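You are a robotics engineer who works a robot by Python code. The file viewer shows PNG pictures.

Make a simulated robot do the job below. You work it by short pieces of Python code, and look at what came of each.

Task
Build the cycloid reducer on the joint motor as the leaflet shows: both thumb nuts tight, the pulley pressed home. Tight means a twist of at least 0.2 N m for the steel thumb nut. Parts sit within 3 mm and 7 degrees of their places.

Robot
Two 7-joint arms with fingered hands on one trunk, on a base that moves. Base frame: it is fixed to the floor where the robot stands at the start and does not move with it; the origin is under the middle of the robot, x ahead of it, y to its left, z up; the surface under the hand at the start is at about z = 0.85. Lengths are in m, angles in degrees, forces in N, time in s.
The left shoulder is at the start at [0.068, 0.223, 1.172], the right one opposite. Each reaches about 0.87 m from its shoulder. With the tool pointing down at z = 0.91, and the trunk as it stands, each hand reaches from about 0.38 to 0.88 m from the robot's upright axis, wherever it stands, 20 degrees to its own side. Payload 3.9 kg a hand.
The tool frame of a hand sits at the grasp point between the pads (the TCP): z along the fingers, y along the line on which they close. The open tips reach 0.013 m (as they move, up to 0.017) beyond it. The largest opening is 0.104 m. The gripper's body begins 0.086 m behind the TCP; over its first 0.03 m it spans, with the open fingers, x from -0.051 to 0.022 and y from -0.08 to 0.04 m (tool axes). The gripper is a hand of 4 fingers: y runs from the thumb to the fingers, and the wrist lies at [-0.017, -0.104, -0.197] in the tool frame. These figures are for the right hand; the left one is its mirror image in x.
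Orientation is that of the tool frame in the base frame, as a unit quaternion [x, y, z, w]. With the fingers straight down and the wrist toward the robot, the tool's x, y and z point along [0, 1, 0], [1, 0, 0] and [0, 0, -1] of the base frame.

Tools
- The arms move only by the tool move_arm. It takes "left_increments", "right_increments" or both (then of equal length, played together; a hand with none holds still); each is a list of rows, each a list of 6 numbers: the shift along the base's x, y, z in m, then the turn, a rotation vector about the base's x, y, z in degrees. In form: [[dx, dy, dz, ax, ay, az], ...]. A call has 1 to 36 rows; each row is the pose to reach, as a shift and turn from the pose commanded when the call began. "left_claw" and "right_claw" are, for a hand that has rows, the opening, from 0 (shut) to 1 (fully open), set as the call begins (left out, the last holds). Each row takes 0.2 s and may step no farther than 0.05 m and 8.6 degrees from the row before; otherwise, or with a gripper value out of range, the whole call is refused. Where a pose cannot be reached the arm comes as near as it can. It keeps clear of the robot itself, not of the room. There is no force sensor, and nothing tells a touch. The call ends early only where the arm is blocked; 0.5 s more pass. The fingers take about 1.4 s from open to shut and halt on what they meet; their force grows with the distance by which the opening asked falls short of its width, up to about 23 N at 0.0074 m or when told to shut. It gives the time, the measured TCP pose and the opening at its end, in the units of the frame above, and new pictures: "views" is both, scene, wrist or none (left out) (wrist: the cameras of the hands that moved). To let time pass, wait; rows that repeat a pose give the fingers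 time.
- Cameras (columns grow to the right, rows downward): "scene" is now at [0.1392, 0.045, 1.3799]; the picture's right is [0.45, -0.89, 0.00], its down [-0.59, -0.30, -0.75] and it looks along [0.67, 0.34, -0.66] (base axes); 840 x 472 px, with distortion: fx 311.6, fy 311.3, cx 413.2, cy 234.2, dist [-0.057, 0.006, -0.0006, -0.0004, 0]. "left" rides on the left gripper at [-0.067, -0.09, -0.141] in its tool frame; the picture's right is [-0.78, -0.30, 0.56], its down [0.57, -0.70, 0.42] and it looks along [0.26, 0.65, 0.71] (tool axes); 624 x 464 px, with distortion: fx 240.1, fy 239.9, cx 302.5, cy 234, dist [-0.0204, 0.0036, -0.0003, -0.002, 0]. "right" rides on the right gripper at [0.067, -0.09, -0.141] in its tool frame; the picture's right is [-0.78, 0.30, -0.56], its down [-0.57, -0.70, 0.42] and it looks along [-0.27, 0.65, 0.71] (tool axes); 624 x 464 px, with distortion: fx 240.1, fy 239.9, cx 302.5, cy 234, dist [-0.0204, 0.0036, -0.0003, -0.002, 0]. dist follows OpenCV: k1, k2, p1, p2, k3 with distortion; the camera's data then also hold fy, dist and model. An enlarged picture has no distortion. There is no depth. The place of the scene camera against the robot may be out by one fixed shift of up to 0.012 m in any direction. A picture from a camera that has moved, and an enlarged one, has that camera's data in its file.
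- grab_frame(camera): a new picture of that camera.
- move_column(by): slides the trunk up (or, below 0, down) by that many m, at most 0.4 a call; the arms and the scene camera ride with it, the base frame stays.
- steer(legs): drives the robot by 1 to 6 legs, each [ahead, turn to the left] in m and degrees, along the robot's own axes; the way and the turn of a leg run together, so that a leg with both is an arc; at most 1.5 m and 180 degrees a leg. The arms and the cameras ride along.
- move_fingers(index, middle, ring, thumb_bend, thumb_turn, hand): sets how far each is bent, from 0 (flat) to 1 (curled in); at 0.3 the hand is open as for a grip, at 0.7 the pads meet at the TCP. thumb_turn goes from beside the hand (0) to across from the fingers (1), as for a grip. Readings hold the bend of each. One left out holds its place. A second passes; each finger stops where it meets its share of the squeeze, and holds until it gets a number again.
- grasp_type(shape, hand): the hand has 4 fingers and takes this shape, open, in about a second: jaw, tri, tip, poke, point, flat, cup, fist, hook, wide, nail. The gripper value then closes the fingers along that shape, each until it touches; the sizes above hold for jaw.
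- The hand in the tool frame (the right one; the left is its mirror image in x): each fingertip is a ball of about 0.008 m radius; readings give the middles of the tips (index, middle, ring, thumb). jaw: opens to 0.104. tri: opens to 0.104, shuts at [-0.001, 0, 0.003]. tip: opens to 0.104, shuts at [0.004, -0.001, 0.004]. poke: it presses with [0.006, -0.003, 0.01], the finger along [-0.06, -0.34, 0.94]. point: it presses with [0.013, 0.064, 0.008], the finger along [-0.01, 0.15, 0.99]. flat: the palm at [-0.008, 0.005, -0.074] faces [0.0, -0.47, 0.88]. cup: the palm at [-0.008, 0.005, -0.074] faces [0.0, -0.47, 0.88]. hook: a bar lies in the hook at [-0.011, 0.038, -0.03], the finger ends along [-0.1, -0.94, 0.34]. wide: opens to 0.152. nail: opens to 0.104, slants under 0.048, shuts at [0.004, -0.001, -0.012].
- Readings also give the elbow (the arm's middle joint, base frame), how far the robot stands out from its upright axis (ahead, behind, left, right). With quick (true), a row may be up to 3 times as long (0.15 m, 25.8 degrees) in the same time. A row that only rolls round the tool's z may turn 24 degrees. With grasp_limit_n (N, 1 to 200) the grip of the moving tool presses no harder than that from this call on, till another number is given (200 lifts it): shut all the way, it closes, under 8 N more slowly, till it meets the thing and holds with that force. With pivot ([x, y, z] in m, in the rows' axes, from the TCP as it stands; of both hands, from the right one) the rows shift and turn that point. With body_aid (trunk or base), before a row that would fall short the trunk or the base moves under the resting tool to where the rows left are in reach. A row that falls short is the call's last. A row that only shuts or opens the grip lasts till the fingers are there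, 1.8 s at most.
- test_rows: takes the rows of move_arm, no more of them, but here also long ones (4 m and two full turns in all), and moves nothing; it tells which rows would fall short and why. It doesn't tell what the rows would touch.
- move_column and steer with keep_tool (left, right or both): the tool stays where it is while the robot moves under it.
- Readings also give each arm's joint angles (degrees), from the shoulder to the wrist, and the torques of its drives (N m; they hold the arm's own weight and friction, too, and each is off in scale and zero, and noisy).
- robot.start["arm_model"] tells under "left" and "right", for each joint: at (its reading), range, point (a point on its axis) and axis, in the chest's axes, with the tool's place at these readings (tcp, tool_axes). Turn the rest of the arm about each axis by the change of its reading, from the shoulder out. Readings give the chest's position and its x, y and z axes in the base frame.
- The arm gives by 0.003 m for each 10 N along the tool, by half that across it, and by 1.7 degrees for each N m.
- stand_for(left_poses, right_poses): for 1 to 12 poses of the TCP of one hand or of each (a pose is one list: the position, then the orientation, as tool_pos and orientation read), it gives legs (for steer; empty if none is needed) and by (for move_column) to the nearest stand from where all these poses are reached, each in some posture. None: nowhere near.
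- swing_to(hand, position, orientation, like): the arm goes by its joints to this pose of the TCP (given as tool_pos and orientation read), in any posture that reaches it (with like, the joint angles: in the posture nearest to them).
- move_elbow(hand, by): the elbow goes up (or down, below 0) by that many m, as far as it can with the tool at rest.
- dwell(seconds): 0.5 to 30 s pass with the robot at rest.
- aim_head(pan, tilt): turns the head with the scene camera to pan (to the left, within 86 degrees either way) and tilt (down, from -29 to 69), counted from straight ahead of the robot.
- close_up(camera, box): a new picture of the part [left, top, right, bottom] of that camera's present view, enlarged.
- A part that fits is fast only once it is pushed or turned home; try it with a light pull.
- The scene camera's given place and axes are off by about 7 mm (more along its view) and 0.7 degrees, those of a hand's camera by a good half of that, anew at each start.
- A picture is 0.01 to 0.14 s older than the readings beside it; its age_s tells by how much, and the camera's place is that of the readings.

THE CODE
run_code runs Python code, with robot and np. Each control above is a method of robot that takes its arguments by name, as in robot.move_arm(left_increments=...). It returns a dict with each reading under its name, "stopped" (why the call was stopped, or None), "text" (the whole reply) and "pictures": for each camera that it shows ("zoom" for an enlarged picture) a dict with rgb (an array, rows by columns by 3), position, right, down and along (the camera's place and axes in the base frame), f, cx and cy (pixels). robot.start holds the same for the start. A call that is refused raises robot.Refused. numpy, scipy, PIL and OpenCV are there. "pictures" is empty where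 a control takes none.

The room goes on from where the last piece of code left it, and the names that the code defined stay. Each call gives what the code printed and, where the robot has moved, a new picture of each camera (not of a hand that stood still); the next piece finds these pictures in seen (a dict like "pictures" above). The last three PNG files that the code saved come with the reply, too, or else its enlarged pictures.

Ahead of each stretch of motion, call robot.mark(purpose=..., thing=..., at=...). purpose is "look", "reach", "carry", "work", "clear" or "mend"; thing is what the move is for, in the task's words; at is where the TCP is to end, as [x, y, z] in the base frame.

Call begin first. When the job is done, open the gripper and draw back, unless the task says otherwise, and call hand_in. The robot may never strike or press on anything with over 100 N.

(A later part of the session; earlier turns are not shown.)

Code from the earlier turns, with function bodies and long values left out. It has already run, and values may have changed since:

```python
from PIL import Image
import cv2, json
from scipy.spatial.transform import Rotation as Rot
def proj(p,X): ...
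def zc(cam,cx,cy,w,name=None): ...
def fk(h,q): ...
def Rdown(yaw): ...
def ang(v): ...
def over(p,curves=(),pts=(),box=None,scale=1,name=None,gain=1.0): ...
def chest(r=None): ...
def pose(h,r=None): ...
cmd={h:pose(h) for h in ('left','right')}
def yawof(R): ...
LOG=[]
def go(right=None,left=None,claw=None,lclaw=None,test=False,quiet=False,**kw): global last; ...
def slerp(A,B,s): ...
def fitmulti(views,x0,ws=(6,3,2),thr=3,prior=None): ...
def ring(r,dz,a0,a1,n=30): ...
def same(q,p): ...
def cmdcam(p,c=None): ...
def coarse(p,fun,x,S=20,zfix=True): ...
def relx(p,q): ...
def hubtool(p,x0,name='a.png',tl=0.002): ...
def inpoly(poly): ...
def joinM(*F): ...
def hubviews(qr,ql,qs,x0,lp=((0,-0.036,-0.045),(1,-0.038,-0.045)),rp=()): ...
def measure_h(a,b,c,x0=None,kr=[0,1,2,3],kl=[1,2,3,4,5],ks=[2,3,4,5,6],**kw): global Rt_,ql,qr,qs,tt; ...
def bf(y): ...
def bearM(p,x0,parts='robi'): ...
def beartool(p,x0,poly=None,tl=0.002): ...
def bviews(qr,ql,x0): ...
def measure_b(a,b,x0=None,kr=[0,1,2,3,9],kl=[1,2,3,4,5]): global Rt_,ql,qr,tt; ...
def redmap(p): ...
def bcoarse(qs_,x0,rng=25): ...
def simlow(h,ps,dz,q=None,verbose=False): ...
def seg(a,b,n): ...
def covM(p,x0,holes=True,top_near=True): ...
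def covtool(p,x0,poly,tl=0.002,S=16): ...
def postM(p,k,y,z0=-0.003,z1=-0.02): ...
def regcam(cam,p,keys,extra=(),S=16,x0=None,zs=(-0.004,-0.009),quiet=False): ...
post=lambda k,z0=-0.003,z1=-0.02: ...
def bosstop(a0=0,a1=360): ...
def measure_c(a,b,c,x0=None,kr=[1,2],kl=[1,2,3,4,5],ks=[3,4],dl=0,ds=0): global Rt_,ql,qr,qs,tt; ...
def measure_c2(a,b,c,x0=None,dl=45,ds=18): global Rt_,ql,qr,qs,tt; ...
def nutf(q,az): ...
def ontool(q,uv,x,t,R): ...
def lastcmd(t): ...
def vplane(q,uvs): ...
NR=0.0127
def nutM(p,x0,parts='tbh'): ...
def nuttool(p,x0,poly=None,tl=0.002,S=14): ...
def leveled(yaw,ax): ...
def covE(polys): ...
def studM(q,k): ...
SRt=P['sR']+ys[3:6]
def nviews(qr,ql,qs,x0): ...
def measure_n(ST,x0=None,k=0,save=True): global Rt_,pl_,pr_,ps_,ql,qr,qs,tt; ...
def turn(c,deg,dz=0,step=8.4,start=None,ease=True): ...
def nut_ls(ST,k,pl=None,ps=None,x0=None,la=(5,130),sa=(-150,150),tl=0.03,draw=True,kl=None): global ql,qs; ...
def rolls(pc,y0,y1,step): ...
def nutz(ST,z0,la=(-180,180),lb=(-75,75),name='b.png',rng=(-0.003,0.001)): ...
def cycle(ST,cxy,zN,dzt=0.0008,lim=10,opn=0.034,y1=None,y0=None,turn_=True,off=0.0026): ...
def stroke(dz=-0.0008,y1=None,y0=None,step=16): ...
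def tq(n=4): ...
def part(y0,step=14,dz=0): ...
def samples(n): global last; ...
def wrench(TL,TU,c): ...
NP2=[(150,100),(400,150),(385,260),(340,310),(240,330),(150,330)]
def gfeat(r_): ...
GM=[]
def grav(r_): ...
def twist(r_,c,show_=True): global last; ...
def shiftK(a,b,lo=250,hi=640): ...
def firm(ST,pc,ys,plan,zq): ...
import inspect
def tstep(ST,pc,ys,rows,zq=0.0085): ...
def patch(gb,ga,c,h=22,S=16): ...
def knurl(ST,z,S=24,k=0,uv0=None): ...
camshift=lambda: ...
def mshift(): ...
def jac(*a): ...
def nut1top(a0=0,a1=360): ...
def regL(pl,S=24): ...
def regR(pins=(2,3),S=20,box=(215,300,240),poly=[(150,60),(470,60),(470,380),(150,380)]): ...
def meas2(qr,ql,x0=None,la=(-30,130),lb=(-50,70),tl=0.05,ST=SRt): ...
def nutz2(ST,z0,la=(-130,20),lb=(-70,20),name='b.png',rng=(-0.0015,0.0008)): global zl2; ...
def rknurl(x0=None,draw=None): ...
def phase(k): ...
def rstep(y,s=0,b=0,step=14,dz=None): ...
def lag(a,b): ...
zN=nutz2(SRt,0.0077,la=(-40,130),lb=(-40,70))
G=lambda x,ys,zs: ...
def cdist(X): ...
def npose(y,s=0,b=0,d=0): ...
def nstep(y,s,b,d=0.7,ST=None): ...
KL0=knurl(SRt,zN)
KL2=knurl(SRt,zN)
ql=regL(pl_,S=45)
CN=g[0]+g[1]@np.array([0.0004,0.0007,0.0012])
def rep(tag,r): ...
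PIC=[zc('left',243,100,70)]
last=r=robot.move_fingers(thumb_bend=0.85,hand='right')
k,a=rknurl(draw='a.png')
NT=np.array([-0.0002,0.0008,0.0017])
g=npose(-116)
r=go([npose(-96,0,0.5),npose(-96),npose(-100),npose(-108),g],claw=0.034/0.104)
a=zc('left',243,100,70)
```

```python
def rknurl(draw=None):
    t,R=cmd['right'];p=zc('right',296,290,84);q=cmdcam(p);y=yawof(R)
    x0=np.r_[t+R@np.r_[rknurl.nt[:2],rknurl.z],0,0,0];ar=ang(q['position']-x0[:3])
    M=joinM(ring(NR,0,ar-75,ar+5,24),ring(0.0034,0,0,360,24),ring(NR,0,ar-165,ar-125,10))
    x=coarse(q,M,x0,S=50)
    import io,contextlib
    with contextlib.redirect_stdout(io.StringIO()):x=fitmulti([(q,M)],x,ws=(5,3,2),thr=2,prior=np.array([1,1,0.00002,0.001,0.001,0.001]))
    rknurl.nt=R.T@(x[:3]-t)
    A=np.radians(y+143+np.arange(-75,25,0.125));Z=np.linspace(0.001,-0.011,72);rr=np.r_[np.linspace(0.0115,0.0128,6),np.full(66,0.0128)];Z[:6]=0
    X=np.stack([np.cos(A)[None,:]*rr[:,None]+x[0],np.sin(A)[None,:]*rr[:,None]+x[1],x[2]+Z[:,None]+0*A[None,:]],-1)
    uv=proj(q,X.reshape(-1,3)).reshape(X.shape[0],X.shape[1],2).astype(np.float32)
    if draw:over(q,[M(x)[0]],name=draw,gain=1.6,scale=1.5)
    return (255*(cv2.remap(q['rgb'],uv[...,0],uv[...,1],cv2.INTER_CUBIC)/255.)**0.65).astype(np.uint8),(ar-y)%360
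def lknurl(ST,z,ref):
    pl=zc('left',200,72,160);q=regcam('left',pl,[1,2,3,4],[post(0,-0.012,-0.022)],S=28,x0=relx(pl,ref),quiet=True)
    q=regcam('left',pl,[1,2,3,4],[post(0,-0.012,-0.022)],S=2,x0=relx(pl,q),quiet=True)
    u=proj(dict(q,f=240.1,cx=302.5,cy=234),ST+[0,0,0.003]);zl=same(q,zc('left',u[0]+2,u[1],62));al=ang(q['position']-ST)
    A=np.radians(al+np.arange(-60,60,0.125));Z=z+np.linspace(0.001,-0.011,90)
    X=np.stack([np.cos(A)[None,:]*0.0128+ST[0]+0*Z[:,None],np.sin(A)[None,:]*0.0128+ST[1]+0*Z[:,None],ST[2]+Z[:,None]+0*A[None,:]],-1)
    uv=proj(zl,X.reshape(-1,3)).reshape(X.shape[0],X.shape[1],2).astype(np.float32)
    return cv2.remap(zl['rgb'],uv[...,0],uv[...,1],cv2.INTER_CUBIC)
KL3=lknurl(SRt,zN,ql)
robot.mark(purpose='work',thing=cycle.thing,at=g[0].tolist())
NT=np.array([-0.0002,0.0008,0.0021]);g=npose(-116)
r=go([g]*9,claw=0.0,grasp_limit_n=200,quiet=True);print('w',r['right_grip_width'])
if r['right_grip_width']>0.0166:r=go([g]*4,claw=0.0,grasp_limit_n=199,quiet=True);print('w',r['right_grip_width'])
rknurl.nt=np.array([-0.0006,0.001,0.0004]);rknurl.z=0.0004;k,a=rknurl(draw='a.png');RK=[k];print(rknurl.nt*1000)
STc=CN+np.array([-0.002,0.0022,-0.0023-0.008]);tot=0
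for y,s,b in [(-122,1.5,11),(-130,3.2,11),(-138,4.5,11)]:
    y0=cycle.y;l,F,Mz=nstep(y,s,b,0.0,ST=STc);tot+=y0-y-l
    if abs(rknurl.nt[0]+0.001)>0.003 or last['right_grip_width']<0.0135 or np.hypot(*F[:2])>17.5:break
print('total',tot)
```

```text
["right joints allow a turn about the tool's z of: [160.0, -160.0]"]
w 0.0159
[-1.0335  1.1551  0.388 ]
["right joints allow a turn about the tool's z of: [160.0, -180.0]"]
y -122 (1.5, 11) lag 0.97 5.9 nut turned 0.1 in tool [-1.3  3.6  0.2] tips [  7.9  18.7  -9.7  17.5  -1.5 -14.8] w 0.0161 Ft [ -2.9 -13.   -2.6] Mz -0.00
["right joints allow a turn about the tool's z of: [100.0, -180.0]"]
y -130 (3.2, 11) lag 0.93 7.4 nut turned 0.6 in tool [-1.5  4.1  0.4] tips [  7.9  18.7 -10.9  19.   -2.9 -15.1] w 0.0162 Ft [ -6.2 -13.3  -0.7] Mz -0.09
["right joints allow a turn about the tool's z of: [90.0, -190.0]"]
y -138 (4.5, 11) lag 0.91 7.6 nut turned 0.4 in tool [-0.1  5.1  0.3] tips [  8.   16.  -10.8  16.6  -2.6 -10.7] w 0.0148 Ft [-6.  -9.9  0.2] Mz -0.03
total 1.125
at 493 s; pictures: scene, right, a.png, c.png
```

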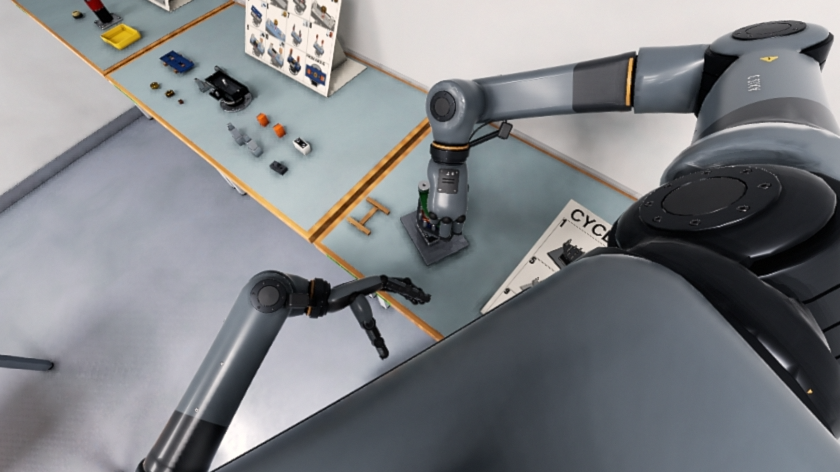

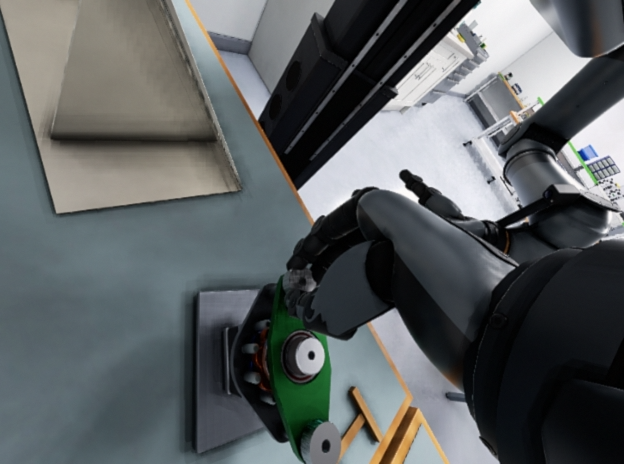

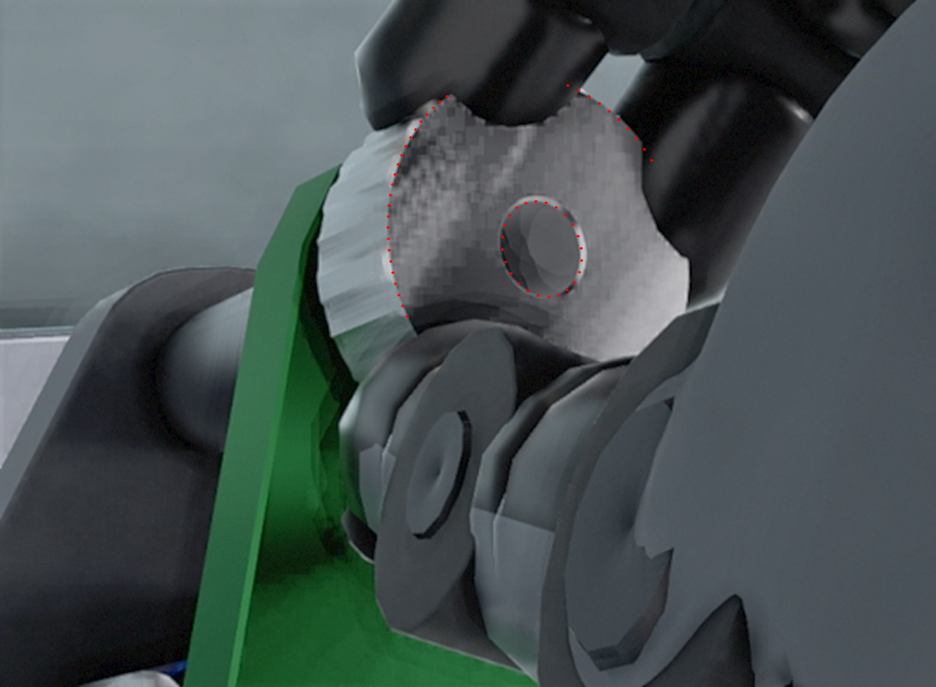

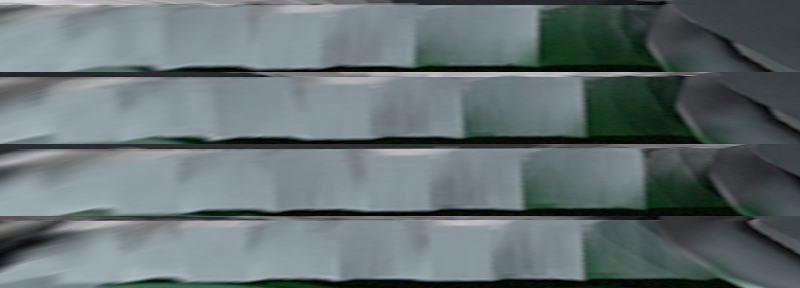

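```python
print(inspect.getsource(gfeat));print(np.round(GM,3))
rows=[]
for i,(r_,c_) in enumerate(LOG):
    if i==0:continue
    dq=np.array(r_['right_joint angles'])-np.array(LOG[i-1][0]['right_joint angles'])
    rows.append((i,r_['time'],r_['right_grip_width'],yawof(c_['right'][1]),dq,np.array(r_['right_joint torques'])-grav(r_)))
for i,t,w_,y,dq,d in rows:
    if t>340:print(i,'t%.0f'%t,'w%.4f'%w_,'y%.0f'%y,'dq567',dq[4:].round(0),'res',d.round(2))
```

```text
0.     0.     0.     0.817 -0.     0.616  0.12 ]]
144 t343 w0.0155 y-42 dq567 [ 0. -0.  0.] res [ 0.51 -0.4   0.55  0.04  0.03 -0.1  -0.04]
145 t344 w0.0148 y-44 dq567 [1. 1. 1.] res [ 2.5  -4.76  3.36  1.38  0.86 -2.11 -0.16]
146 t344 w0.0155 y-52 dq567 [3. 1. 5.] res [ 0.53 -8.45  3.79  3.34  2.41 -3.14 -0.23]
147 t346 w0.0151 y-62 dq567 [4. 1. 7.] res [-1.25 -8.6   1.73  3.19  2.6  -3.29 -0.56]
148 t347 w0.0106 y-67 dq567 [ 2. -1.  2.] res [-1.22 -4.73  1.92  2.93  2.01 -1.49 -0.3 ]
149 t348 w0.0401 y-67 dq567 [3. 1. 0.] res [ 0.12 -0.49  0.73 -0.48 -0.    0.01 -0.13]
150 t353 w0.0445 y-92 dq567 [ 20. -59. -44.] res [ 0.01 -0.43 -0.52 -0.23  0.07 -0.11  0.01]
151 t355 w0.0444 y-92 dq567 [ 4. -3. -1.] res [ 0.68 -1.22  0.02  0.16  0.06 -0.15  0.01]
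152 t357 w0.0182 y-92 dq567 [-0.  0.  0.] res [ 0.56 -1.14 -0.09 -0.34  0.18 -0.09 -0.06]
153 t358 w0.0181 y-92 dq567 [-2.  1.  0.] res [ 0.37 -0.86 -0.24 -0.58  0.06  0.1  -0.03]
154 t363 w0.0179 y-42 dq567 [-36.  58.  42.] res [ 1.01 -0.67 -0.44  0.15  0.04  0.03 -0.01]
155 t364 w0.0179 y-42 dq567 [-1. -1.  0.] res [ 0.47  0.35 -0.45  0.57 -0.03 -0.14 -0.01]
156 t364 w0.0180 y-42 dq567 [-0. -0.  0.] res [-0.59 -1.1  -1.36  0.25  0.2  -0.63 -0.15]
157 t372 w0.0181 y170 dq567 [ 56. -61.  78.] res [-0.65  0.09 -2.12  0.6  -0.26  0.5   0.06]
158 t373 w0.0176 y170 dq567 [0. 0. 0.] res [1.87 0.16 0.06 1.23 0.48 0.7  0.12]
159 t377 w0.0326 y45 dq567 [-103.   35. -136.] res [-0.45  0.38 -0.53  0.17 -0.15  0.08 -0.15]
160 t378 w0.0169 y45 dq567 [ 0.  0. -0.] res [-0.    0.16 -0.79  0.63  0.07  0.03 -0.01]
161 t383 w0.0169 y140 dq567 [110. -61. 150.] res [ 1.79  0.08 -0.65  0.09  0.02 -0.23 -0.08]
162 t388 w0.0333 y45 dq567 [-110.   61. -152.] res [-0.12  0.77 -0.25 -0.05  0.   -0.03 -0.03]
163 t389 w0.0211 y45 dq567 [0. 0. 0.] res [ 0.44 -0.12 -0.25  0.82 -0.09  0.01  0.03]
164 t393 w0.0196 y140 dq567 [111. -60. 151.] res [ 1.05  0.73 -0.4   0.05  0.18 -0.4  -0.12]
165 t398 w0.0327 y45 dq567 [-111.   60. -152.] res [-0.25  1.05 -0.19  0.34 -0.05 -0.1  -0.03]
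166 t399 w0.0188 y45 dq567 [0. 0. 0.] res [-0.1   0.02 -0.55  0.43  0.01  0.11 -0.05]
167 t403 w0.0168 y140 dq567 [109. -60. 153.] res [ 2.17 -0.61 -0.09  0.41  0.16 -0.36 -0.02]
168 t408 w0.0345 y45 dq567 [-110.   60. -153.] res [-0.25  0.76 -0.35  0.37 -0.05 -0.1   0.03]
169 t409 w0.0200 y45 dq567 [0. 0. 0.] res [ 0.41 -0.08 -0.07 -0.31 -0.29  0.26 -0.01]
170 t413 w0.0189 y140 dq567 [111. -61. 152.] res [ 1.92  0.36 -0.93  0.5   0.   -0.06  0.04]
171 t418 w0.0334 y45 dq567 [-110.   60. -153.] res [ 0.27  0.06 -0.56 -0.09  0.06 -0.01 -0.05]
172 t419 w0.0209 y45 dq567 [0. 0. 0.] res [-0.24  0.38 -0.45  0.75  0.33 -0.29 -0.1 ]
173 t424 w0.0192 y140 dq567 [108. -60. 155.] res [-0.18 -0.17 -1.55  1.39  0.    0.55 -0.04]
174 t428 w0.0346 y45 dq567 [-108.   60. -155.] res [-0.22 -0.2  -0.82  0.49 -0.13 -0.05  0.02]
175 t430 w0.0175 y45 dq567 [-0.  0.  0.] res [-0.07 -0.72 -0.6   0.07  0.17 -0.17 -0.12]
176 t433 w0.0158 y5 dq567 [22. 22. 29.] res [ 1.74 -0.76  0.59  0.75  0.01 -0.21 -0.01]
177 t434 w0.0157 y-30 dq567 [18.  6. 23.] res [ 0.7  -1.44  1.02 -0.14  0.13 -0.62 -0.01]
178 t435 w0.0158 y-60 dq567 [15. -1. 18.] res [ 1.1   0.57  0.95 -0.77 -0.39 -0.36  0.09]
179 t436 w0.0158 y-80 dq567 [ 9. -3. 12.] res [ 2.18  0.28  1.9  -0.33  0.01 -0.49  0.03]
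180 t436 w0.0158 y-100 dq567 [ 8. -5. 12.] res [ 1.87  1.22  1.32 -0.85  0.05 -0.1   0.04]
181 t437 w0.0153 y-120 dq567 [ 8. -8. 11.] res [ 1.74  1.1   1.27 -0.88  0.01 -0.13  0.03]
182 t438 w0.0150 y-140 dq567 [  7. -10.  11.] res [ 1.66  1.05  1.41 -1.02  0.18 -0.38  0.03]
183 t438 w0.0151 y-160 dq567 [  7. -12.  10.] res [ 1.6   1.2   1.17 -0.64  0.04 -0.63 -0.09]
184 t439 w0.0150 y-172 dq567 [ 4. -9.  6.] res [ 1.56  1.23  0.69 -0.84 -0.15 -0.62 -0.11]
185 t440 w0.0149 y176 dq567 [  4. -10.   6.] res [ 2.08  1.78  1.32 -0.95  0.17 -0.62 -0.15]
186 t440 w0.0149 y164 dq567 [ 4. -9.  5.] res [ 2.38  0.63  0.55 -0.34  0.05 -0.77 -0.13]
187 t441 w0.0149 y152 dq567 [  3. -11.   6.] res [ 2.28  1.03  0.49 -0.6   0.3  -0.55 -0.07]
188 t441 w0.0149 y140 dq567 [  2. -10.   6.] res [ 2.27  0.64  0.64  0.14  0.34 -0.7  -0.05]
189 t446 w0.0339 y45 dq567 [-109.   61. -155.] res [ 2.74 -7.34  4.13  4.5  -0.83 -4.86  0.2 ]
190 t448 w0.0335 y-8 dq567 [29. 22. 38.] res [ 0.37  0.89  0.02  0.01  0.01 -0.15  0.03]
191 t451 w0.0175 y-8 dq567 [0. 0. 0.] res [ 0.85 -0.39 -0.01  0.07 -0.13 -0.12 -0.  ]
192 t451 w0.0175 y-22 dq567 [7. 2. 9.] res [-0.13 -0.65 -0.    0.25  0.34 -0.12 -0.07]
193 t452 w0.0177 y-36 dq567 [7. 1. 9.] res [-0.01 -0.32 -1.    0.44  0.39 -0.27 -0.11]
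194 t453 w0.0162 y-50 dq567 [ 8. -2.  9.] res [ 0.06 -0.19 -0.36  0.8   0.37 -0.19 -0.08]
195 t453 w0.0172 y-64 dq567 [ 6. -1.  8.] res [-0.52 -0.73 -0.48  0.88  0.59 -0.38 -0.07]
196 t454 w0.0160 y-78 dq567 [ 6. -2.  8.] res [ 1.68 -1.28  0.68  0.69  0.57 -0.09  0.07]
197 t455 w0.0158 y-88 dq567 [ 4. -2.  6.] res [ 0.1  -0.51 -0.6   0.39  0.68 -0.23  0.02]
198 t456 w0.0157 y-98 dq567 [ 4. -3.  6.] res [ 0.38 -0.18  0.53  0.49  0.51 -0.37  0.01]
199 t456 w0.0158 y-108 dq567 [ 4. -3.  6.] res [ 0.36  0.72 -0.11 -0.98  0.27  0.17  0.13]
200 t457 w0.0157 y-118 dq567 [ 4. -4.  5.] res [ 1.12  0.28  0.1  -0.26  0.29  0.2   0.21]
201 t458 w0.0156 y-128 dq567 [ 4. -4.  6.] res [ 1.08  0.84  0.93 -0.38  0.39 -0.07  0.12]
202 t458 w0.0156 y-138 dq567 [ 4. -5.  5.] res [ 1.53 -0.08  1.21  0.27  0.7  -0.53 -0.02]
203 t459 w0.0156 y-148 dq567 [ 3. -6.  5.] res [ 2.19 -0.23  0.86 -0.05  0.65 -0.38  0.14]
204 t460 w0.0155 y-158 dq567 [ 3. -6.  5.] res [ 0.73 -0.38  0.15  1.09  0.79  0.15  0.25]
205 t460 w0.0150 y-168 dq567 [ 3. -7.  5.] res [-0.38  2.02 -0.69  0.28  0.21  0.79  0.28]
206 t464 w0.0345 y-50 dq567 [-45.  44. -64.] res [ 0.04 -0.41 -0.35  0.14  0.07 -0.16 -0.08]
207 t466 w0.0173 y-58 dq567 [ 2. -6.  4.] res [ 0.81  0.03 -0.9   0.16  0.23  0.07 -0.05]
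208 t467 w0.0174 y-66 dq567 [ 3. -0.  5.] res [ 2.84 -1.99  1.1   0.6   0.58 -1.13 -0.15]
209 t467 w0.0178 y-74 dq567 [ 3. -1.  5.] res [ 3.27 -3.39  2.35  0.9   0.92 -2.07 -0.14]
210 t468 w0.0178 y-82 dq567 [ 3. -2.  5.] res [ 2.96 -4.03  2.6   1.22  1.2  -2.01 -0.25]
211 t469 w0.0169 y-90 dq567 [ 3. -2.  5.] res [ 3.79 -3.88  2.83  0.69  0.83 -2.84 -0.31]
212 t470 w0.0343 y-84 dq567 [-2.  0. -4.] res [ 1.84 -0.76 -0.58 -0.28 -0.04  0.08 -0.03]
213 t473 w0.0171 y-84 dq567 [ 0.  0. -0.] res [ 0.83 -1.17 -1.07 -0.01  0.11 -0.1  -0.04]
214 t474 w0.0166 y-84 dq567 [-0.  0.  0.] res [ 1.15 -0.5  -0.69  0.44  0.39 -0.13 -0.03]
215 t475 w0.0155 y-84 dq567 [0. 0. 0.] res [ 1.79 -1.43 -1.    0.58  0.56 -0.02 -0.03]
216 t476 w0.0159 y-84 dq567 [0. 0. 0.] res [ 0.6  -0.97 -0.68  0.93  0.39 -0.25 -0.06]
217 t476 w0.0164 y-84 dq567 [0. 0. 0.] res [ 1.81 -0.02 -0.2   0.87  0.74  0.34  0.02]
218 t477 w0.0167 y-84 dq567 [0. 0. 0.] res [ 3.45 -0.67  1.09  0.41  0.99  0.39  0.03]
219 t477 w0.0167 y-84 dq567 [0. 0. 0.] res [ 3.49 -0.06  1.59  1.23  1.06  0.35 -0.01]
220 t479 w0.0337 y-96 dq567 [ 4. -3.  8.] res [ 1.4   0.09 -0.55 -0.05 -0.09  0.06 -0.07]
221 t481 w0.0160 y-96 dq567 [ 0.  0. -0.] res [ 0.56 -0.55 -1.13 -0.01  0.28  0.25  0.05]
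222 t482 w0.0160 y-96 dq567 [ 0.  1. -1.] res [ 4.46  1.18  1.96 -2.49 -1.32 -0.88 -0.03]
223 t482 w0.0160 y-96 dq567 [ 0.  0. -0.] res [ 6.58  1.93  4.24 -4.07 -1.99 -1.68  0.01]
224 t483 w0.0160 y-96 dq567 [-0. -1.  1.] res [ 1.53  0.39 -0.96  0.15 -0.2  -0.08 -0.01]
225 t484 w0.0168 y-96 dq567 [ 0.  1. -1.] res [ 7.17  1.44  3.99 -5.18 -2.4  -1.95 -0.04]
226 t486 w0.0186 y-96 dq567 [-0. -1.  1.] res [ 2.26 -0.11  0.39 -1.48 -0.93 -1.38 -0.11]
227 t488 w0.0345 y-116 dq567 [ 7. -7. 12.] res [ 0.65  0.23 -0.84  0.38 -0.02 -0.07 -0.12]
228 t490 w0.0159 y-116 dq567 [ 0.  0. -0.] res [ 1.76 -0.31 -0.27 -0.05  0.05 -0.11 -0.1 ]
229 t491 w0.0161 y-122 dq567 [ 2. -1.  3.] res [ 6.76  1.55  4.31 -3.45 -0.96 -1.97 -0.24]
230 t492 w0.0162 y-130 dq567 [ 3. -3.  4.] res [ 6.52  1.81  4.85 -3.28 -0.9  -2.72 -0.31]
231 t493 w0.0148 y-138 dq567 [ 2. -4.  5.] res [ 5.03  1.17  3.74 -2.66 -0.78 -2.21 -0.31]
at 493 s; pictures: none, as the robot has not moved
```

```python
def JT(r_,ptool):
    global last
    keep=last;last=r_;C,Rb=chest();q=np.array(r_['right_joint angles']);p0,R0,P,W=fk('right',q);last=keep
    c=p0+R0@ptool;J=np.vstack([np.cross(W,c-P).T,W.T]);B=R0.T
    return np.vstack([B@J[:3],B@J[3:]]).T,R0.T@Rb.T@np.array([0,0,1.])
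A,_=JT(LOG[229][0],np.array([-0.0013,0.0035,0.005]));print('q7 row',A[6].round(4),'q6',A[5].round(3),'q5',A[4].round(3))
U=[i for i in range(95,len(LOG)) if LOG[i][0]['right_grip_width']>0.03 and i!=189]+[119,123,132,137,138,144,160,163,166,169,172,175,191,207,213,221,228]
res=lambda i:np.array(LOG[i][0]['right_joint torques'])-grav(LOG[i][0])
RU=np.array([res(i) for i in U]);print(len(U),'mean',RU.mean(0).round(3),'sd',RU.std(0).round(3))
b0=RU.mean(0);sg=RU.std(0)
# nail incident: force only at the nail
for pt in ([13,28,13.5],[13,25,13.5],[11,24,13.5]):
    A,_=JT(LOG[189][0],np.array(pt)/1000);d=res(189)-b0;F=np.linalg.lstsq(A[:6,:3]/sg[:6,None],d[:6]/sg[:6],rcond=None)[0];print('nail',pt,F.round(1),'pred',(A[:,:3]@F).round(2),'obs',d.round(2))
def est(i,pt=(-1,1.5,5.5)):
    A,up=JT(LOG[i][0],np.array(pt)/1000);M=np.c_[A[:,:3],A[:,3:]@(-up)];x=np.linalg.lstsq(M/sg[:,None],(res(i)-b0)/sg,rcond=None)[0];return x
for nm,I in (('nut1 first',[120]),('nut1 best',range(124,130)),('nut1 next',range(139,143)),('free',range(176,189)),('nut2',range(192,206)),('static',range(208,212)),('push only',[145,222,223,225,226]),('last',range(229,232)),('pull',[158,217,218,219])):
    print(nm,np.round([est(i)[3] for i in I],2),'L',np.round([-est(i)[0] for i in I],0))
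print(np.round(GM,3))
```

```text
q7 row [ 0.0351  0.0124 -0.0093 -0.      0.6018  0.7987] q6 [ 0.172  0.123 -0.079 -0.646  0.61  -0.46 ] q5 [-0.146  0.12  -0.121 -0.759 -0.448  0.472]
45 mean [ 0.28  -0.039 -0.225  0.086  0.019 -0.009 -0.029] sd [0.521 0.525 0.437 0.3   0.107 0.129 0.051]
nail [13, 28, 13.5] [19.  -4.7  4.6] pred [ 2.84 -7.74  4.2   4.36 -0.83 -4.82  0.2 ] obs [ 2.46 -7.3   4.35  4.42 -0.84 -4.85  0.23]
nail [13, 25, 13.5] [19.1 -4.8  4.6] pred [ 2.86 -7.75  4.24  4.34 -0.82 -4.82  0.25] obs [ 2.46 -7.3   4.35  4.42 -0.84 -4.85  0.23]
nail [11, 24, 13.5] [19.2 -4.8  4.6] pred [ 2.87 -7.74  4.25  4.33 -0.82 -4.82  0.27] obs [ 2.46 -7.3   4.35  4.42 -0.84 -4.85  0.23]
nut1 first [0.2] L [0.]
nut1 best [-0.03  0.23  0.31  0.26  0.16  0.21] L [ 2.  4.  3.  5. 10. 13.]
nut1 next [0.17 0.17 0.14 0.1 ] L [2. 6. 6. 9.]
free [-0.03  0.08  0.11  0.11  0.08  0.08  0.15  0.04  0.02 -0.01 -0.    0.05  0.05] L [-1. -0. -2. -0. -1. -0.  1.  2.  2.  3.  3.  2.  2.]
nut2 [0.02 0.   0.01 0.1  0.16 0.19 0.16 0.19 0.24 0.19 0.14 0.27 0.27 0.19] L [ 1.  2.  2.  3.  2.  2.  2. -1. -1.  0.  3.  2. -0. -4.]
static [0.05 0.24 0.18 0.21] L [3. 6. 7. 8.]
push only [ 0.07 -0.03  0.05  0.01  0.03] L [ 1. -3. -5. -5. -0.]
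last [0.04 0.12 0.07] L [3. 6. 6.]
pull [0.   0.06 0.08 0.02] L [-2.  1.  1.  2.]
[[ 0.    -3.098 -0.48  -1.552 -0.068 -4.111  1.695 -2.417 -0.497 -4.846  1.447 -0.348 -1.5    1.422 -3.719  1.148 -1.761 -1.501 -3.115  0.774 -2.483  1.874
   0.23  -2.158 -2.327 -2.137 -0.104 -5.181  0.251]
 [ 0.     0.     0.     0.     0.    -5.803 -0.407 -0.978 -0.463 -4.808  2.712 -0.32  -1.511 -0.202 -3.348  0.418 -1.834 -0.232 -2.655 -2.627 -2.506 -1.46
   0.668  0.538 -2.578 -0.813 -0.048  1.025  0.481]
 [ 0.     0.     0.     0.     0.     0.     0.     0.     0.    -0.452 -0.619  0.693 -0.016 -1.773 -2.482 -0.094 -0.344 -0.452 -2.393 -1.53  -0.935 -2.073
  -1.629  0.973 -1.046  0.501  0.592  2.915  0.507]
 [ 0.     0.     0.     0.     0.     0.     0.     0.     0.     0.     0.     0.     0.    -1.367 -2.451 -0.898 -0.332 -1.14  -3.028  1.481 -1.026 -0.687
  -2.181  1.272 -1.105  0.948 -0.101  2.505 -1.297]
 [ 0.     0.     0.     0.     0.     0.     0.     0.     0.     0.     0.     0.     0.     0.     0.     0.     0.     0.54  -0.148  0.228 -0.036  0.556
  -0.053  0.251 -0.029 -0.802 -0.162 -0.773 -0.196]
 [ 0.     0.     0.     0.     0.     0.     0.     0.     0.     0.     0.     0.     0.     0.     0.     0.     0.     0.     0.     0.     0.    -0.565
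   0.101  0.796 -0.054 -0.194 -0.072  1.075  0.008]
 [ 0.     0.     0.     0.     0.     0.     0.     0.     0.     0.     0.     0.     0.     0.     0.     0.     0.     0.     0.     0.     0.     0.
   0.     0.     0.     0.817 -0.     0.616  0.12 ]]
at 493 s; pictures: none, as the robot has not moved
```

```python
for i in (204,205,207,208,209,210,211,221,223,228,229,230,231):
    r_,c_=LOG[i];print(i,(np.array(r_['right_fingertips'])[[0,1,3]]*1000).round(1).tolist(),r_['right_bend'],((pose('right',r_)[0]-c_['right'][0])*1000).round(1))
a=zc('left',243,96,90);over(a,name='a.png',gain=2.0,scale=1.5)
b=zc('scene',440,222,70);over(b,name='b.png',gain=1.8,scale=1.2);
```

```text
204 [[8.4, 15.0, 4.1], [-11.2, 14.2, 3.8], [-2.3, -18.1, 2.8]] [0.65, 0.65, 1.0, 0.62, 1.0] [-1.7  0.5 -2.5]
205 [[7.7, 16.0, 4.6], [-10.9, 10.4, 1.8], [-0.7, -18.0, 2.5]] [0.63, 0.69, 1.0, 0.62, 1.0] [-4.   2.8 -2.9]
207 [[8.5, 15.6, 2.9], [-11.1, 16.1, 3.1], [-0.8, -17.3, 1.7]] [0.64, 0.64, 1.0, 0.62, 1.0] [-1.1  2.  -2.4]
208 [[8.5, 15.6, 2.9], [-11.6, 17.2, 3.2], [-2.9, -16.7, 2.3]] [0.64, 0.63, 1.0, 0.62, 1.0] [ 1.2  0.4 -3.4]
209 [[8.5, 15.6, 2.9], [-11.4, 17.9, 4.2], [-3.6, -16.2, 2.4]] [0.64, 0.62, 1.0, 0.62, 1.0] [ 2.  -2.9 -2.1]
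210 [[8.4, 15.2, 4.9], [-10.7, 18.8, 3.5], [1.7, -15.2, 1.9]] [0.65, 0.61, 1.0, 0.63, 1.0] [ 3.5 -2.2 -2.6]
211 [[7.9, 13.2, 3.0], [-11.2, 20.5, 3.8], [3.9, -12.9, 2.6]] [0.67, 0.61, 1.0, 0.65, 0.99] [ 3.  -3.7 -2.2]
221 [[7.9, 15.7, 3.7], [-11.8, 15.2, 3.2], [-1.5, -17.6, 3.2]] [0.65, 0.65, 1.0, 0.63, 1.0] [-1.7  2.6 -3.2]
223 [[8.0, 18.2, 3.6], [-10.2, 18.4, 4.0], [-0.9, -15.0, 2.4]] [0.62, 0.62, 1.0, 0.64, 1.0] [-5.7 -6.5 -2.6]
228 [[7.8, 16.4, 3.7], [-11.4, 14.0, 3.0], [0.0, -17.4, 3.3]] [0.64, 0.64, 1.0, 0.63, 1.0] [-1.4  2.7 -2.7]
229 [[7.9, 18.7, 4.9], [-9.7, 17.5, 4.7], [-1.5, -14.8, 2.3]] [0.62, 0.62, 1.0, 0.63, 1.0] [-5.5 -4.3 -2.1]
230 [[7.9, 18.7, 4.9], [-10.9, 19.0, 4.9], [-2.9, -15.1, 2.1]] [0.62, 0.61, 1.0, 0.63, 1.0] [-5.3 -4.9 -2.5]
231 [[8.0, 16.0, 4.3], [-10.8, 16.6, 4.7], [-2.6, -10.7, 1.7]] [0.63, 0.64, 1.0, 0.65, 1.0] [-4.6 -6.5 -2. ]
at 493 s; pictures: a.png, b.png
```

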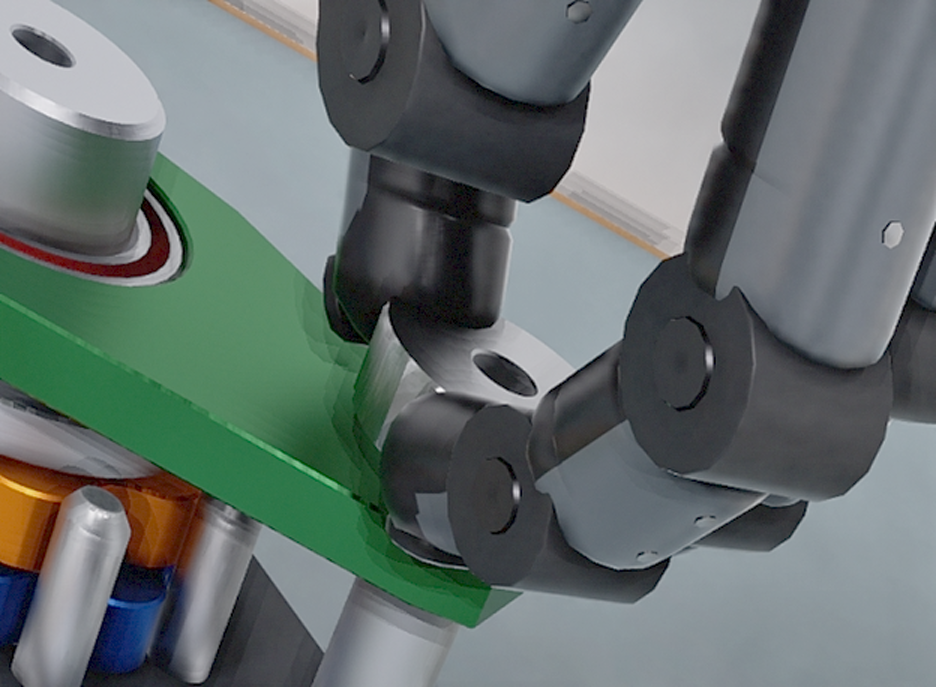

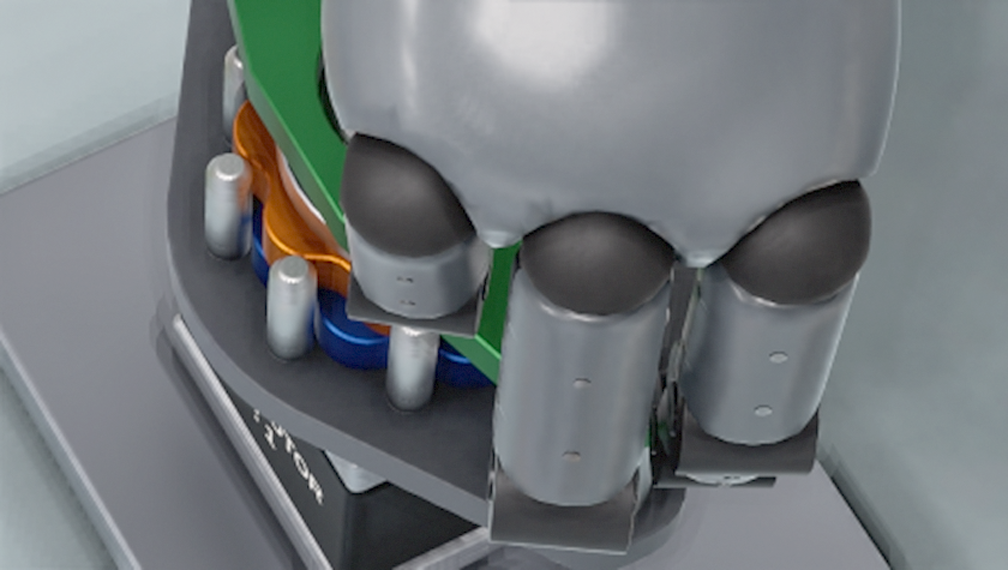

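```python
robot.mark(purpose='work',thing=cycle.thing,at=npose(-162)[0].tolist())
for y,s,b in [(-146,4,11),(-154,4,11),(-162,4,11)]:
    y0=cycle.y;l,F,Mz=nstep(y,s,b,0.0,ST=STc);tot+=y0-y-l;print('    est',est(len(LOG)-1,(rknurl.nt[0]*1000,rknurl.nt[1]*1000,5.5)).round(2))
    if abs(rknurl.nt[0]+0.001)>0.004 or np.hypot(*F[:2])>17.5:break
print('total',tot)
```

```text
["right joints allow a turn about the tool's z of: [80.0, -200.0]"]
y -146 (4, 11) lag 0.84 7.4 nut turned 0.6 in tool [-1.4  5.6  0.4] tips [  8.   16.  -10.9  17.7  -1.9  -9.8] w 0.015 Ft [ -6.5 -11.4   2.1] Mz -0.07
    est [ -6.34 -11.5    2.91   0.11]
["right joints allow a turn about the tool's z of: [70.0, -210.0]"]
y -154 (4, 11) lag 0.66 7.5 nut turned 0.5 in tool [-2.6  5.7  0.4] tips [  8.4  14.  -11.2  19.4  -1.9  -9.8] w 0.015 Ft [-9.7 -9.8  2.6] Mz -0.23
    est [ -9.5  -10.09   3.31   0.26]
["right joints allow a turn about the tool's z of: [60.0, -220.0]"]
y -162 (4, 11) lag 0.28 -1.4 nut turned 9.4 in tool [-3.7  5.3  0.4] tips [  8.4  11.7 -11.2  19.4   2.1  -9. ] w 0.0146 Ft [-13.7 -10.3   2.7] Mz -0.15
    est [-13.54 -10.18   3.45   0.16]
total 11.625
at 495 s; pictures: scene, right, a.png, c.png
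```

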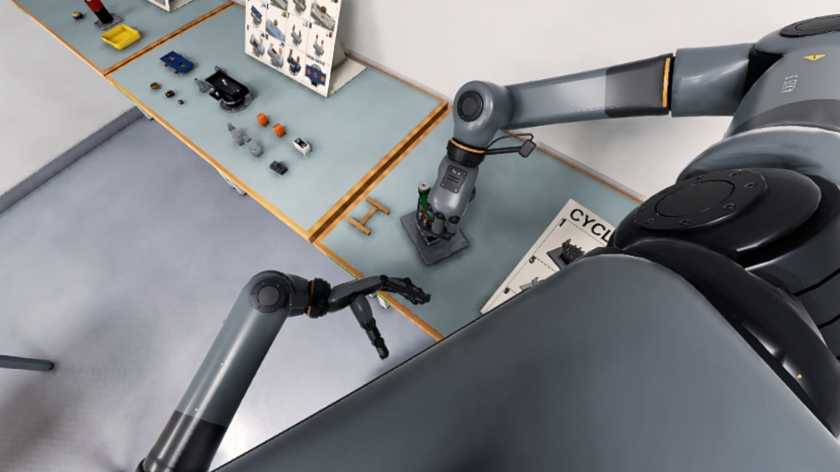

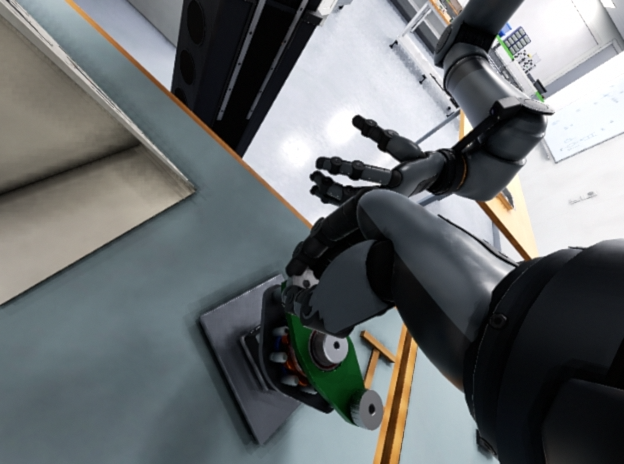

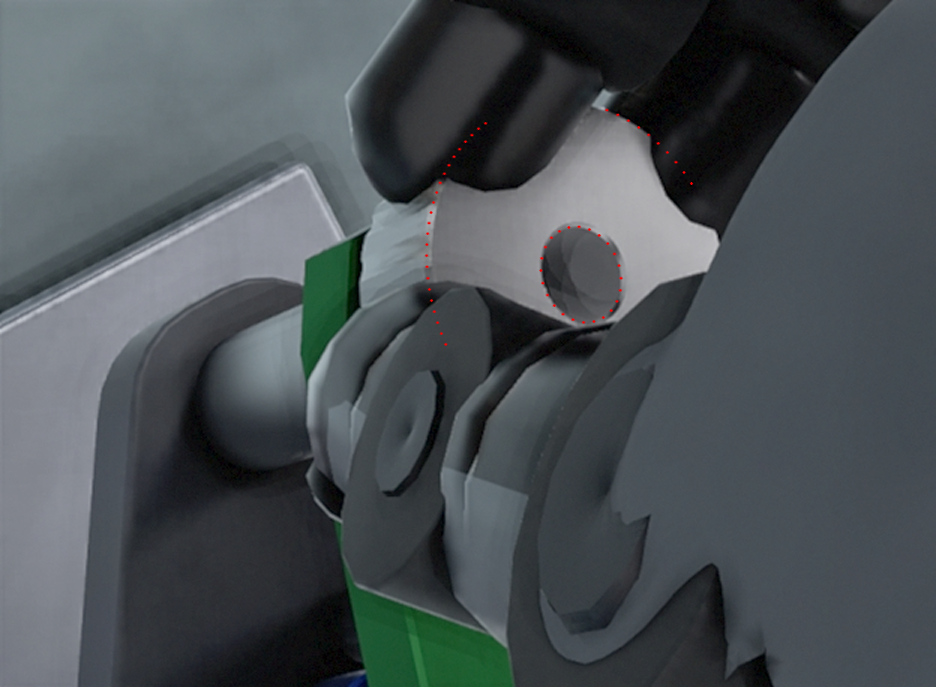

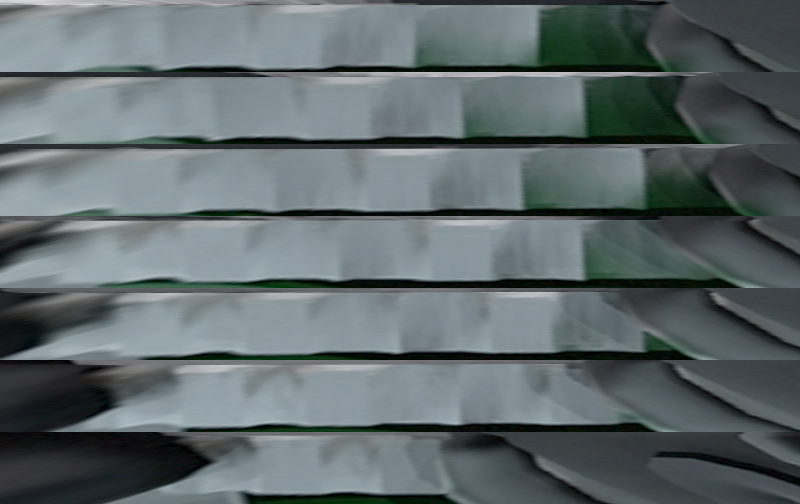

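```python
robot.mark(purpose='work',thing=cycle.thing,at=npose(-100)[0].tolist())
r=go([npose(-160,2.5,7),npose(-158,1,3)],quiet=True)
a0=npose(-157);TILT=np.eye(3);NT=np.array([-0.0002,0.0010,0.0032]);g=npose(-96)
ps=[a0,a0,(a0[0]+[0,0,0.0005],slerp(a0[1],Rdown(-152),0.5) if False else Rdown(-154)@Rot.from_euler('x',2.5,degrees=True).as_matrix()),(g[0],Rdown(-150))]+rolls(g[0],-150,-96,18)
r=go(ps,claw=0.034/0.104,grasp_limit_n=200);cycle.y=-96;nstep.st=(-96,0,0,0)
xn=nuttool(zc('right',300,280,170),np.r_[g[0]+g[1]@NT,0,0,0],NP2,S=25)
ql=regL(zc('left',200,72,160),S=45);KL4=lknurl(SRt,zN,ql);print('nut turned',shiftK(KL3,KL4),shiftK(KL0,KL4));Image.fromarray(np.vstack([KL0,KL2,KL3,KL4])).save('c.png')
a=zc('left',243,100,70);over(a,name='b.png',gain=1.8,scale=1.5);
```

```text
["right joints allow a turn about the tool's z of: [70.0, -220.0]"]
["right joints allow a turn about the tool's z of: [130.0, -150.0]"]
right t=497.8 [0.4253 0.4512 0.9785] yaw -96.0 err mm [-0.9  1.9 -1.4] deg [-0.1  0.2  0. ] w 0.0352 elbow [0.6079, 0.3014, 1.3012] H 1.3491
  q [48.5, 70.2, -73.4, 101.2, -82.9, 96.1, 33.6] tq [11.1, 7.58, 6.84, 0.55, 1.09, 0.72, 0.12]
  tips [[0.009, 0.0251, 0.0037], [-0.011, 0.0251, 0.0044], [-0.0296, -0.0078, -0.0534], [0.0004, -0.0259, 0.0031]] [0.57, 0.57, 0.95, 0.56, 1.0]
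fit [(92, 0.32)] sd [0.26 0.31 0.54 2.8  8.84 1.43]
in tool [-0.97  1.62  2.3 ] tilt [ 0.01 -1.5 ]
left shift [0. 0.] dx [  6.8  -0.6   6.2   9.5 -16.1 -19.1] n 206 med 0.29
nut turned (np.float64(0.9834449225680966), 1.375) (np.float64(0.8245532844593991), 4.125)
at 498 s; pictures: scene, right, a.png, c.png, b.png
```

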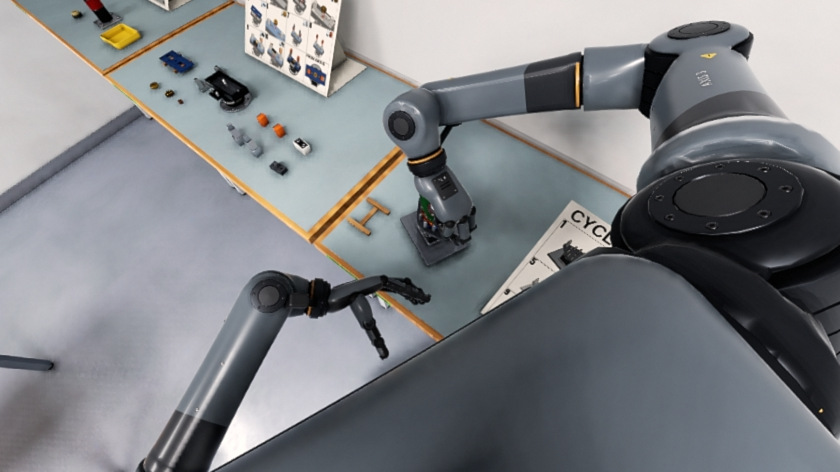

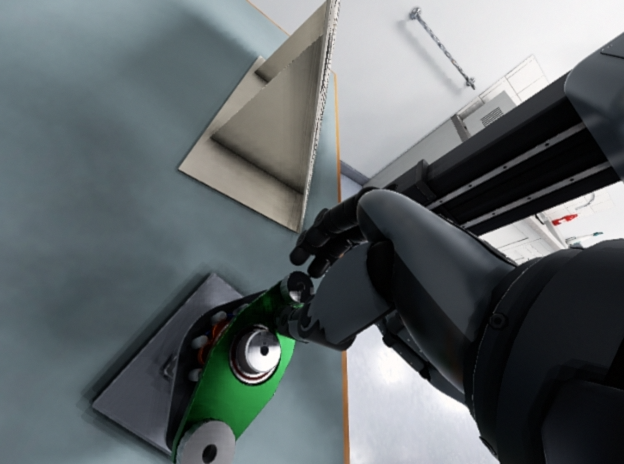

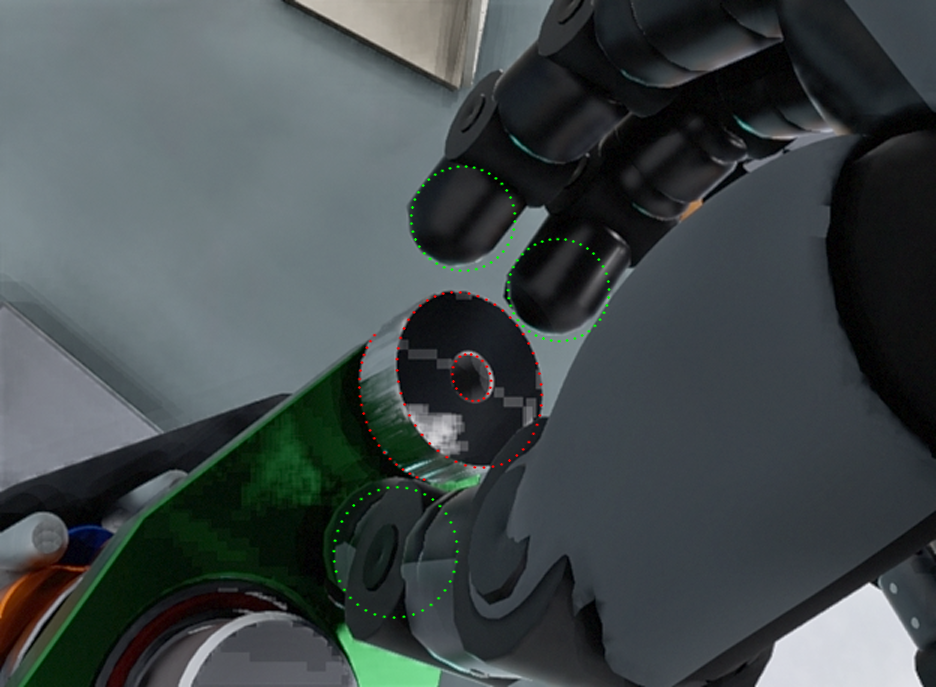

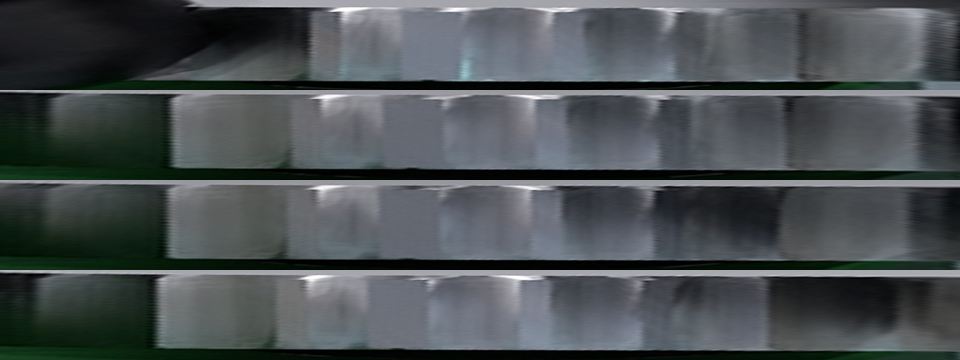

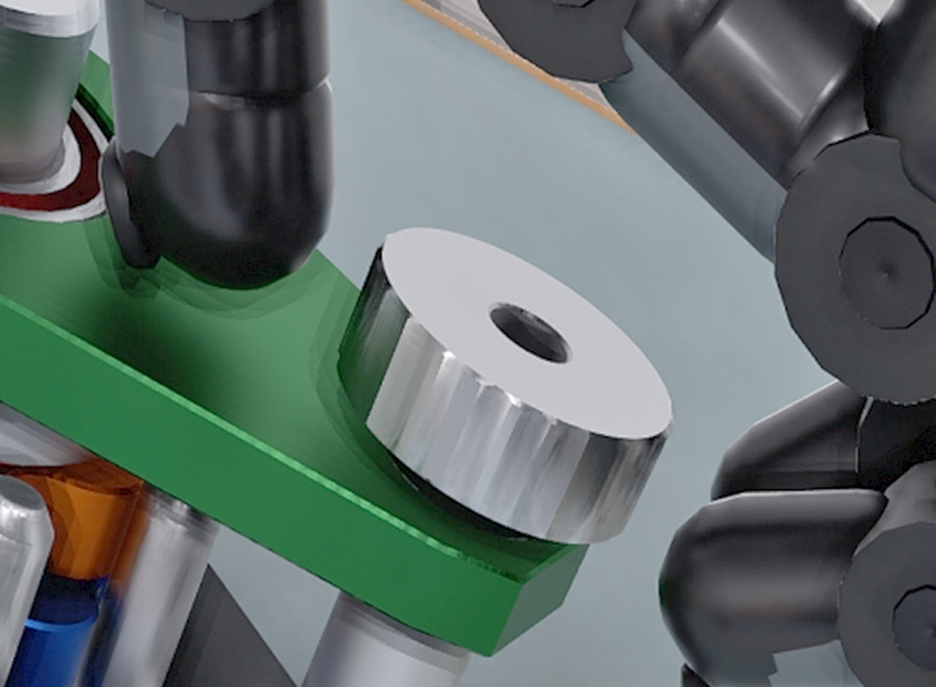

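```python
CN=g[0]+g[1]@np.array([-0.001,0.0016,0.0023]);NT=np.array([-0.0006,0.0012,0.0016]);g=npose(-96)
def slowtwist(y0,y1,ST,step=4,xt=-0.9):
    global RK
    g=npose(y0);robot.mark(purpose='work',thing=cycle.thing,at=g[0].tolist())
    r=go([g]*9,claw=0.0,grasp_limit_n=200,quiet=True);nstep.st=(y0,0,0,0);cycle.y=y0
    rknurl.nt=NT.copy();rknurl.z=NT[2];k,a=rknurl(draw='a.png');RK=[k];print('w',r['right_grip_width'],rknurl.nt*1000,est(len(LOG)-1).round(2))
    return cont(y1,ST,step,xt,0.5)
def cont(y1,ST,step=4,xt=-0.9,s=None,maxlag=34):
    s=nstep.st[1] if s is None else s;tot=0;lg=0
    while cycle.y-step>=y1:
        y0=cycle.y;l,F,Mz=nstep(y0-step,s,0,0.0,ST=ST);tot+=step-l;lg+=l;e=est(len(LOG)-1);x=rknurl.nt[0]*1000
        t=np.array(last['right_fingertips'])[[0,1,3],:2]*1000;span=t[:2,1].mean()-t[2,1];print('      T %.2f  lag %.1f turned %.1f span %.1f'%(e[3],lg,tot,span))
        if span<28.5 or abs(x-xt)>3.5 or lg>maxlag:break
        s=float(np.clip(s+0.9*(xt-x)+(0.25 if l>2 else 0),-1,5 if -e[0]<6 else s))
    return tot
STc=CN+np.array([-0.002,0.0022,-0.0023-0.008])
import builtins
_go=go
def go(*a,**k):
    import io,contextlib
    f=io.StringIO()
    with contextlib.redirect_stdout(f):r=_go(*a,**k)
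    s='\n'.join(l for l in f.getvalue().split('\n') if l and not l.startswith('["right joints allow') or 'STOP' in l or (l.startswith('["right joints allow') and l.count('", ')+l.count("', ")>0))
    if s:print(s)
    return r
tot=slowtwist(-96,-176,STc)
```

```text
w 0.016 [-0.5133  1.4101  1.6   ] [-0.62  2.11  0.28  0.03]
y -100 (0.5, 0) lag 0.97 3.4 nut turned 0.6 in tool [-0.9  1.5  1.6] tips [  7.6  14.6 -10.7  14.4  -1.5 -18. ] w 0.0159 Ft [-0.9  1.3  1.2] Mz -0.17
      T 0.21  lag 3.4 turned 0.6 span 32.5
y -104 (0.7, 0) lag 0.97 4.1 nut turned -0.1 in tool [-1.   1.4  1.6] tips [  7.6  15.3 -10.7  14.4  -1.8 -17.9] w 0.0158 Ft [-1.6  1.8  0.4] Mz -0.09
      T 0.13  lag 7.5 turned 0.5 span 32.8
y -108 (1.0, 0) lag 0.98 3.9 nut turned 0.1 in tool [-1.2  1.2  1.6] tips [  7.6  15.3 -10.7  14.4  -2.8 -18.8] w 0.0155 Ft [-0.1  2.8  0.1] Mz -0.14
      T 0.18  lag 11.4 turned 0.6 span 33.6
y -112 (1.5, 0) lag 0.97 4.0 nut turned 0.0 in tool [-0.6  1.3  1.6] tips [  8.3  14.7 -10.8  13.9  -2.8 -18.8] w 0.0154 Ft [0.  2.7 0.2] Mz -0.15
      T 0.19  lag 15.4 turned 0.6 span 33.1
y -116 (1.6, 0) lag 0.98 3.6 nut turned 0.4 in tool [0.9 1.  1.6] tips [  7.6  15.9 -11.4  12.2  -1.8 -18.1] w 0.0151 Ft [ 2.9  1.7 -2.6] Mz -0.26
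      T 0.29  lag 19.0 turned 1.0 span 32.2
y -120 (0.2, 0) lag 0.96 4.4 nut turned -0.4 in tool [0.4 1.1 1.6] tips [  7.6  15.9 -11.4  12.2   2.4 -17.7] w 0.0152 Ft [ 2.5 -0.   0.5] Mz -0.11
      T 0.14  lag 23.4 turned 0.6 span 31.8
y -124 (-0.7, 0) lag 0.31 2.0 nut turned 2.0 in tool [-0.8  0.8  1.6] tips [  7.5  14.7 -10.7  13.9   2.4 -17.7] w 0.0151 Ft [ 4.8  1.7 -2. ] Mz -0.20
      T 0.23  lag 25.4 turned 2.6 span 32.0
y -128 (-0.8, 0) lag 0.90 4.1 nut turned -0.1 in tool [-1.4  1.1  1.6] tips [  7.5  14.7 -11.2  14.2   0.9 -18.1] w 0.0152 Ft [ 3.5  1.4 -0. ] Mz -0.25
      T 0.28  lag 29.5 turned 2.5 span 32.5
y -132 (-0.1, 0) lag 0.45 4.6 nut turned -0.6 in tool [-3.   1.   1.6] tips [  8.6  13.9 -11.2  15.2   2.8 -17.3] w 0.0152 Ft [-0.2 -0.4  0.8] Mz -0.13
      T 0.15  lag 34.1 turned 1.9 span 31.9
at 505 s; pictures: scene, right, a.png, c.png
```

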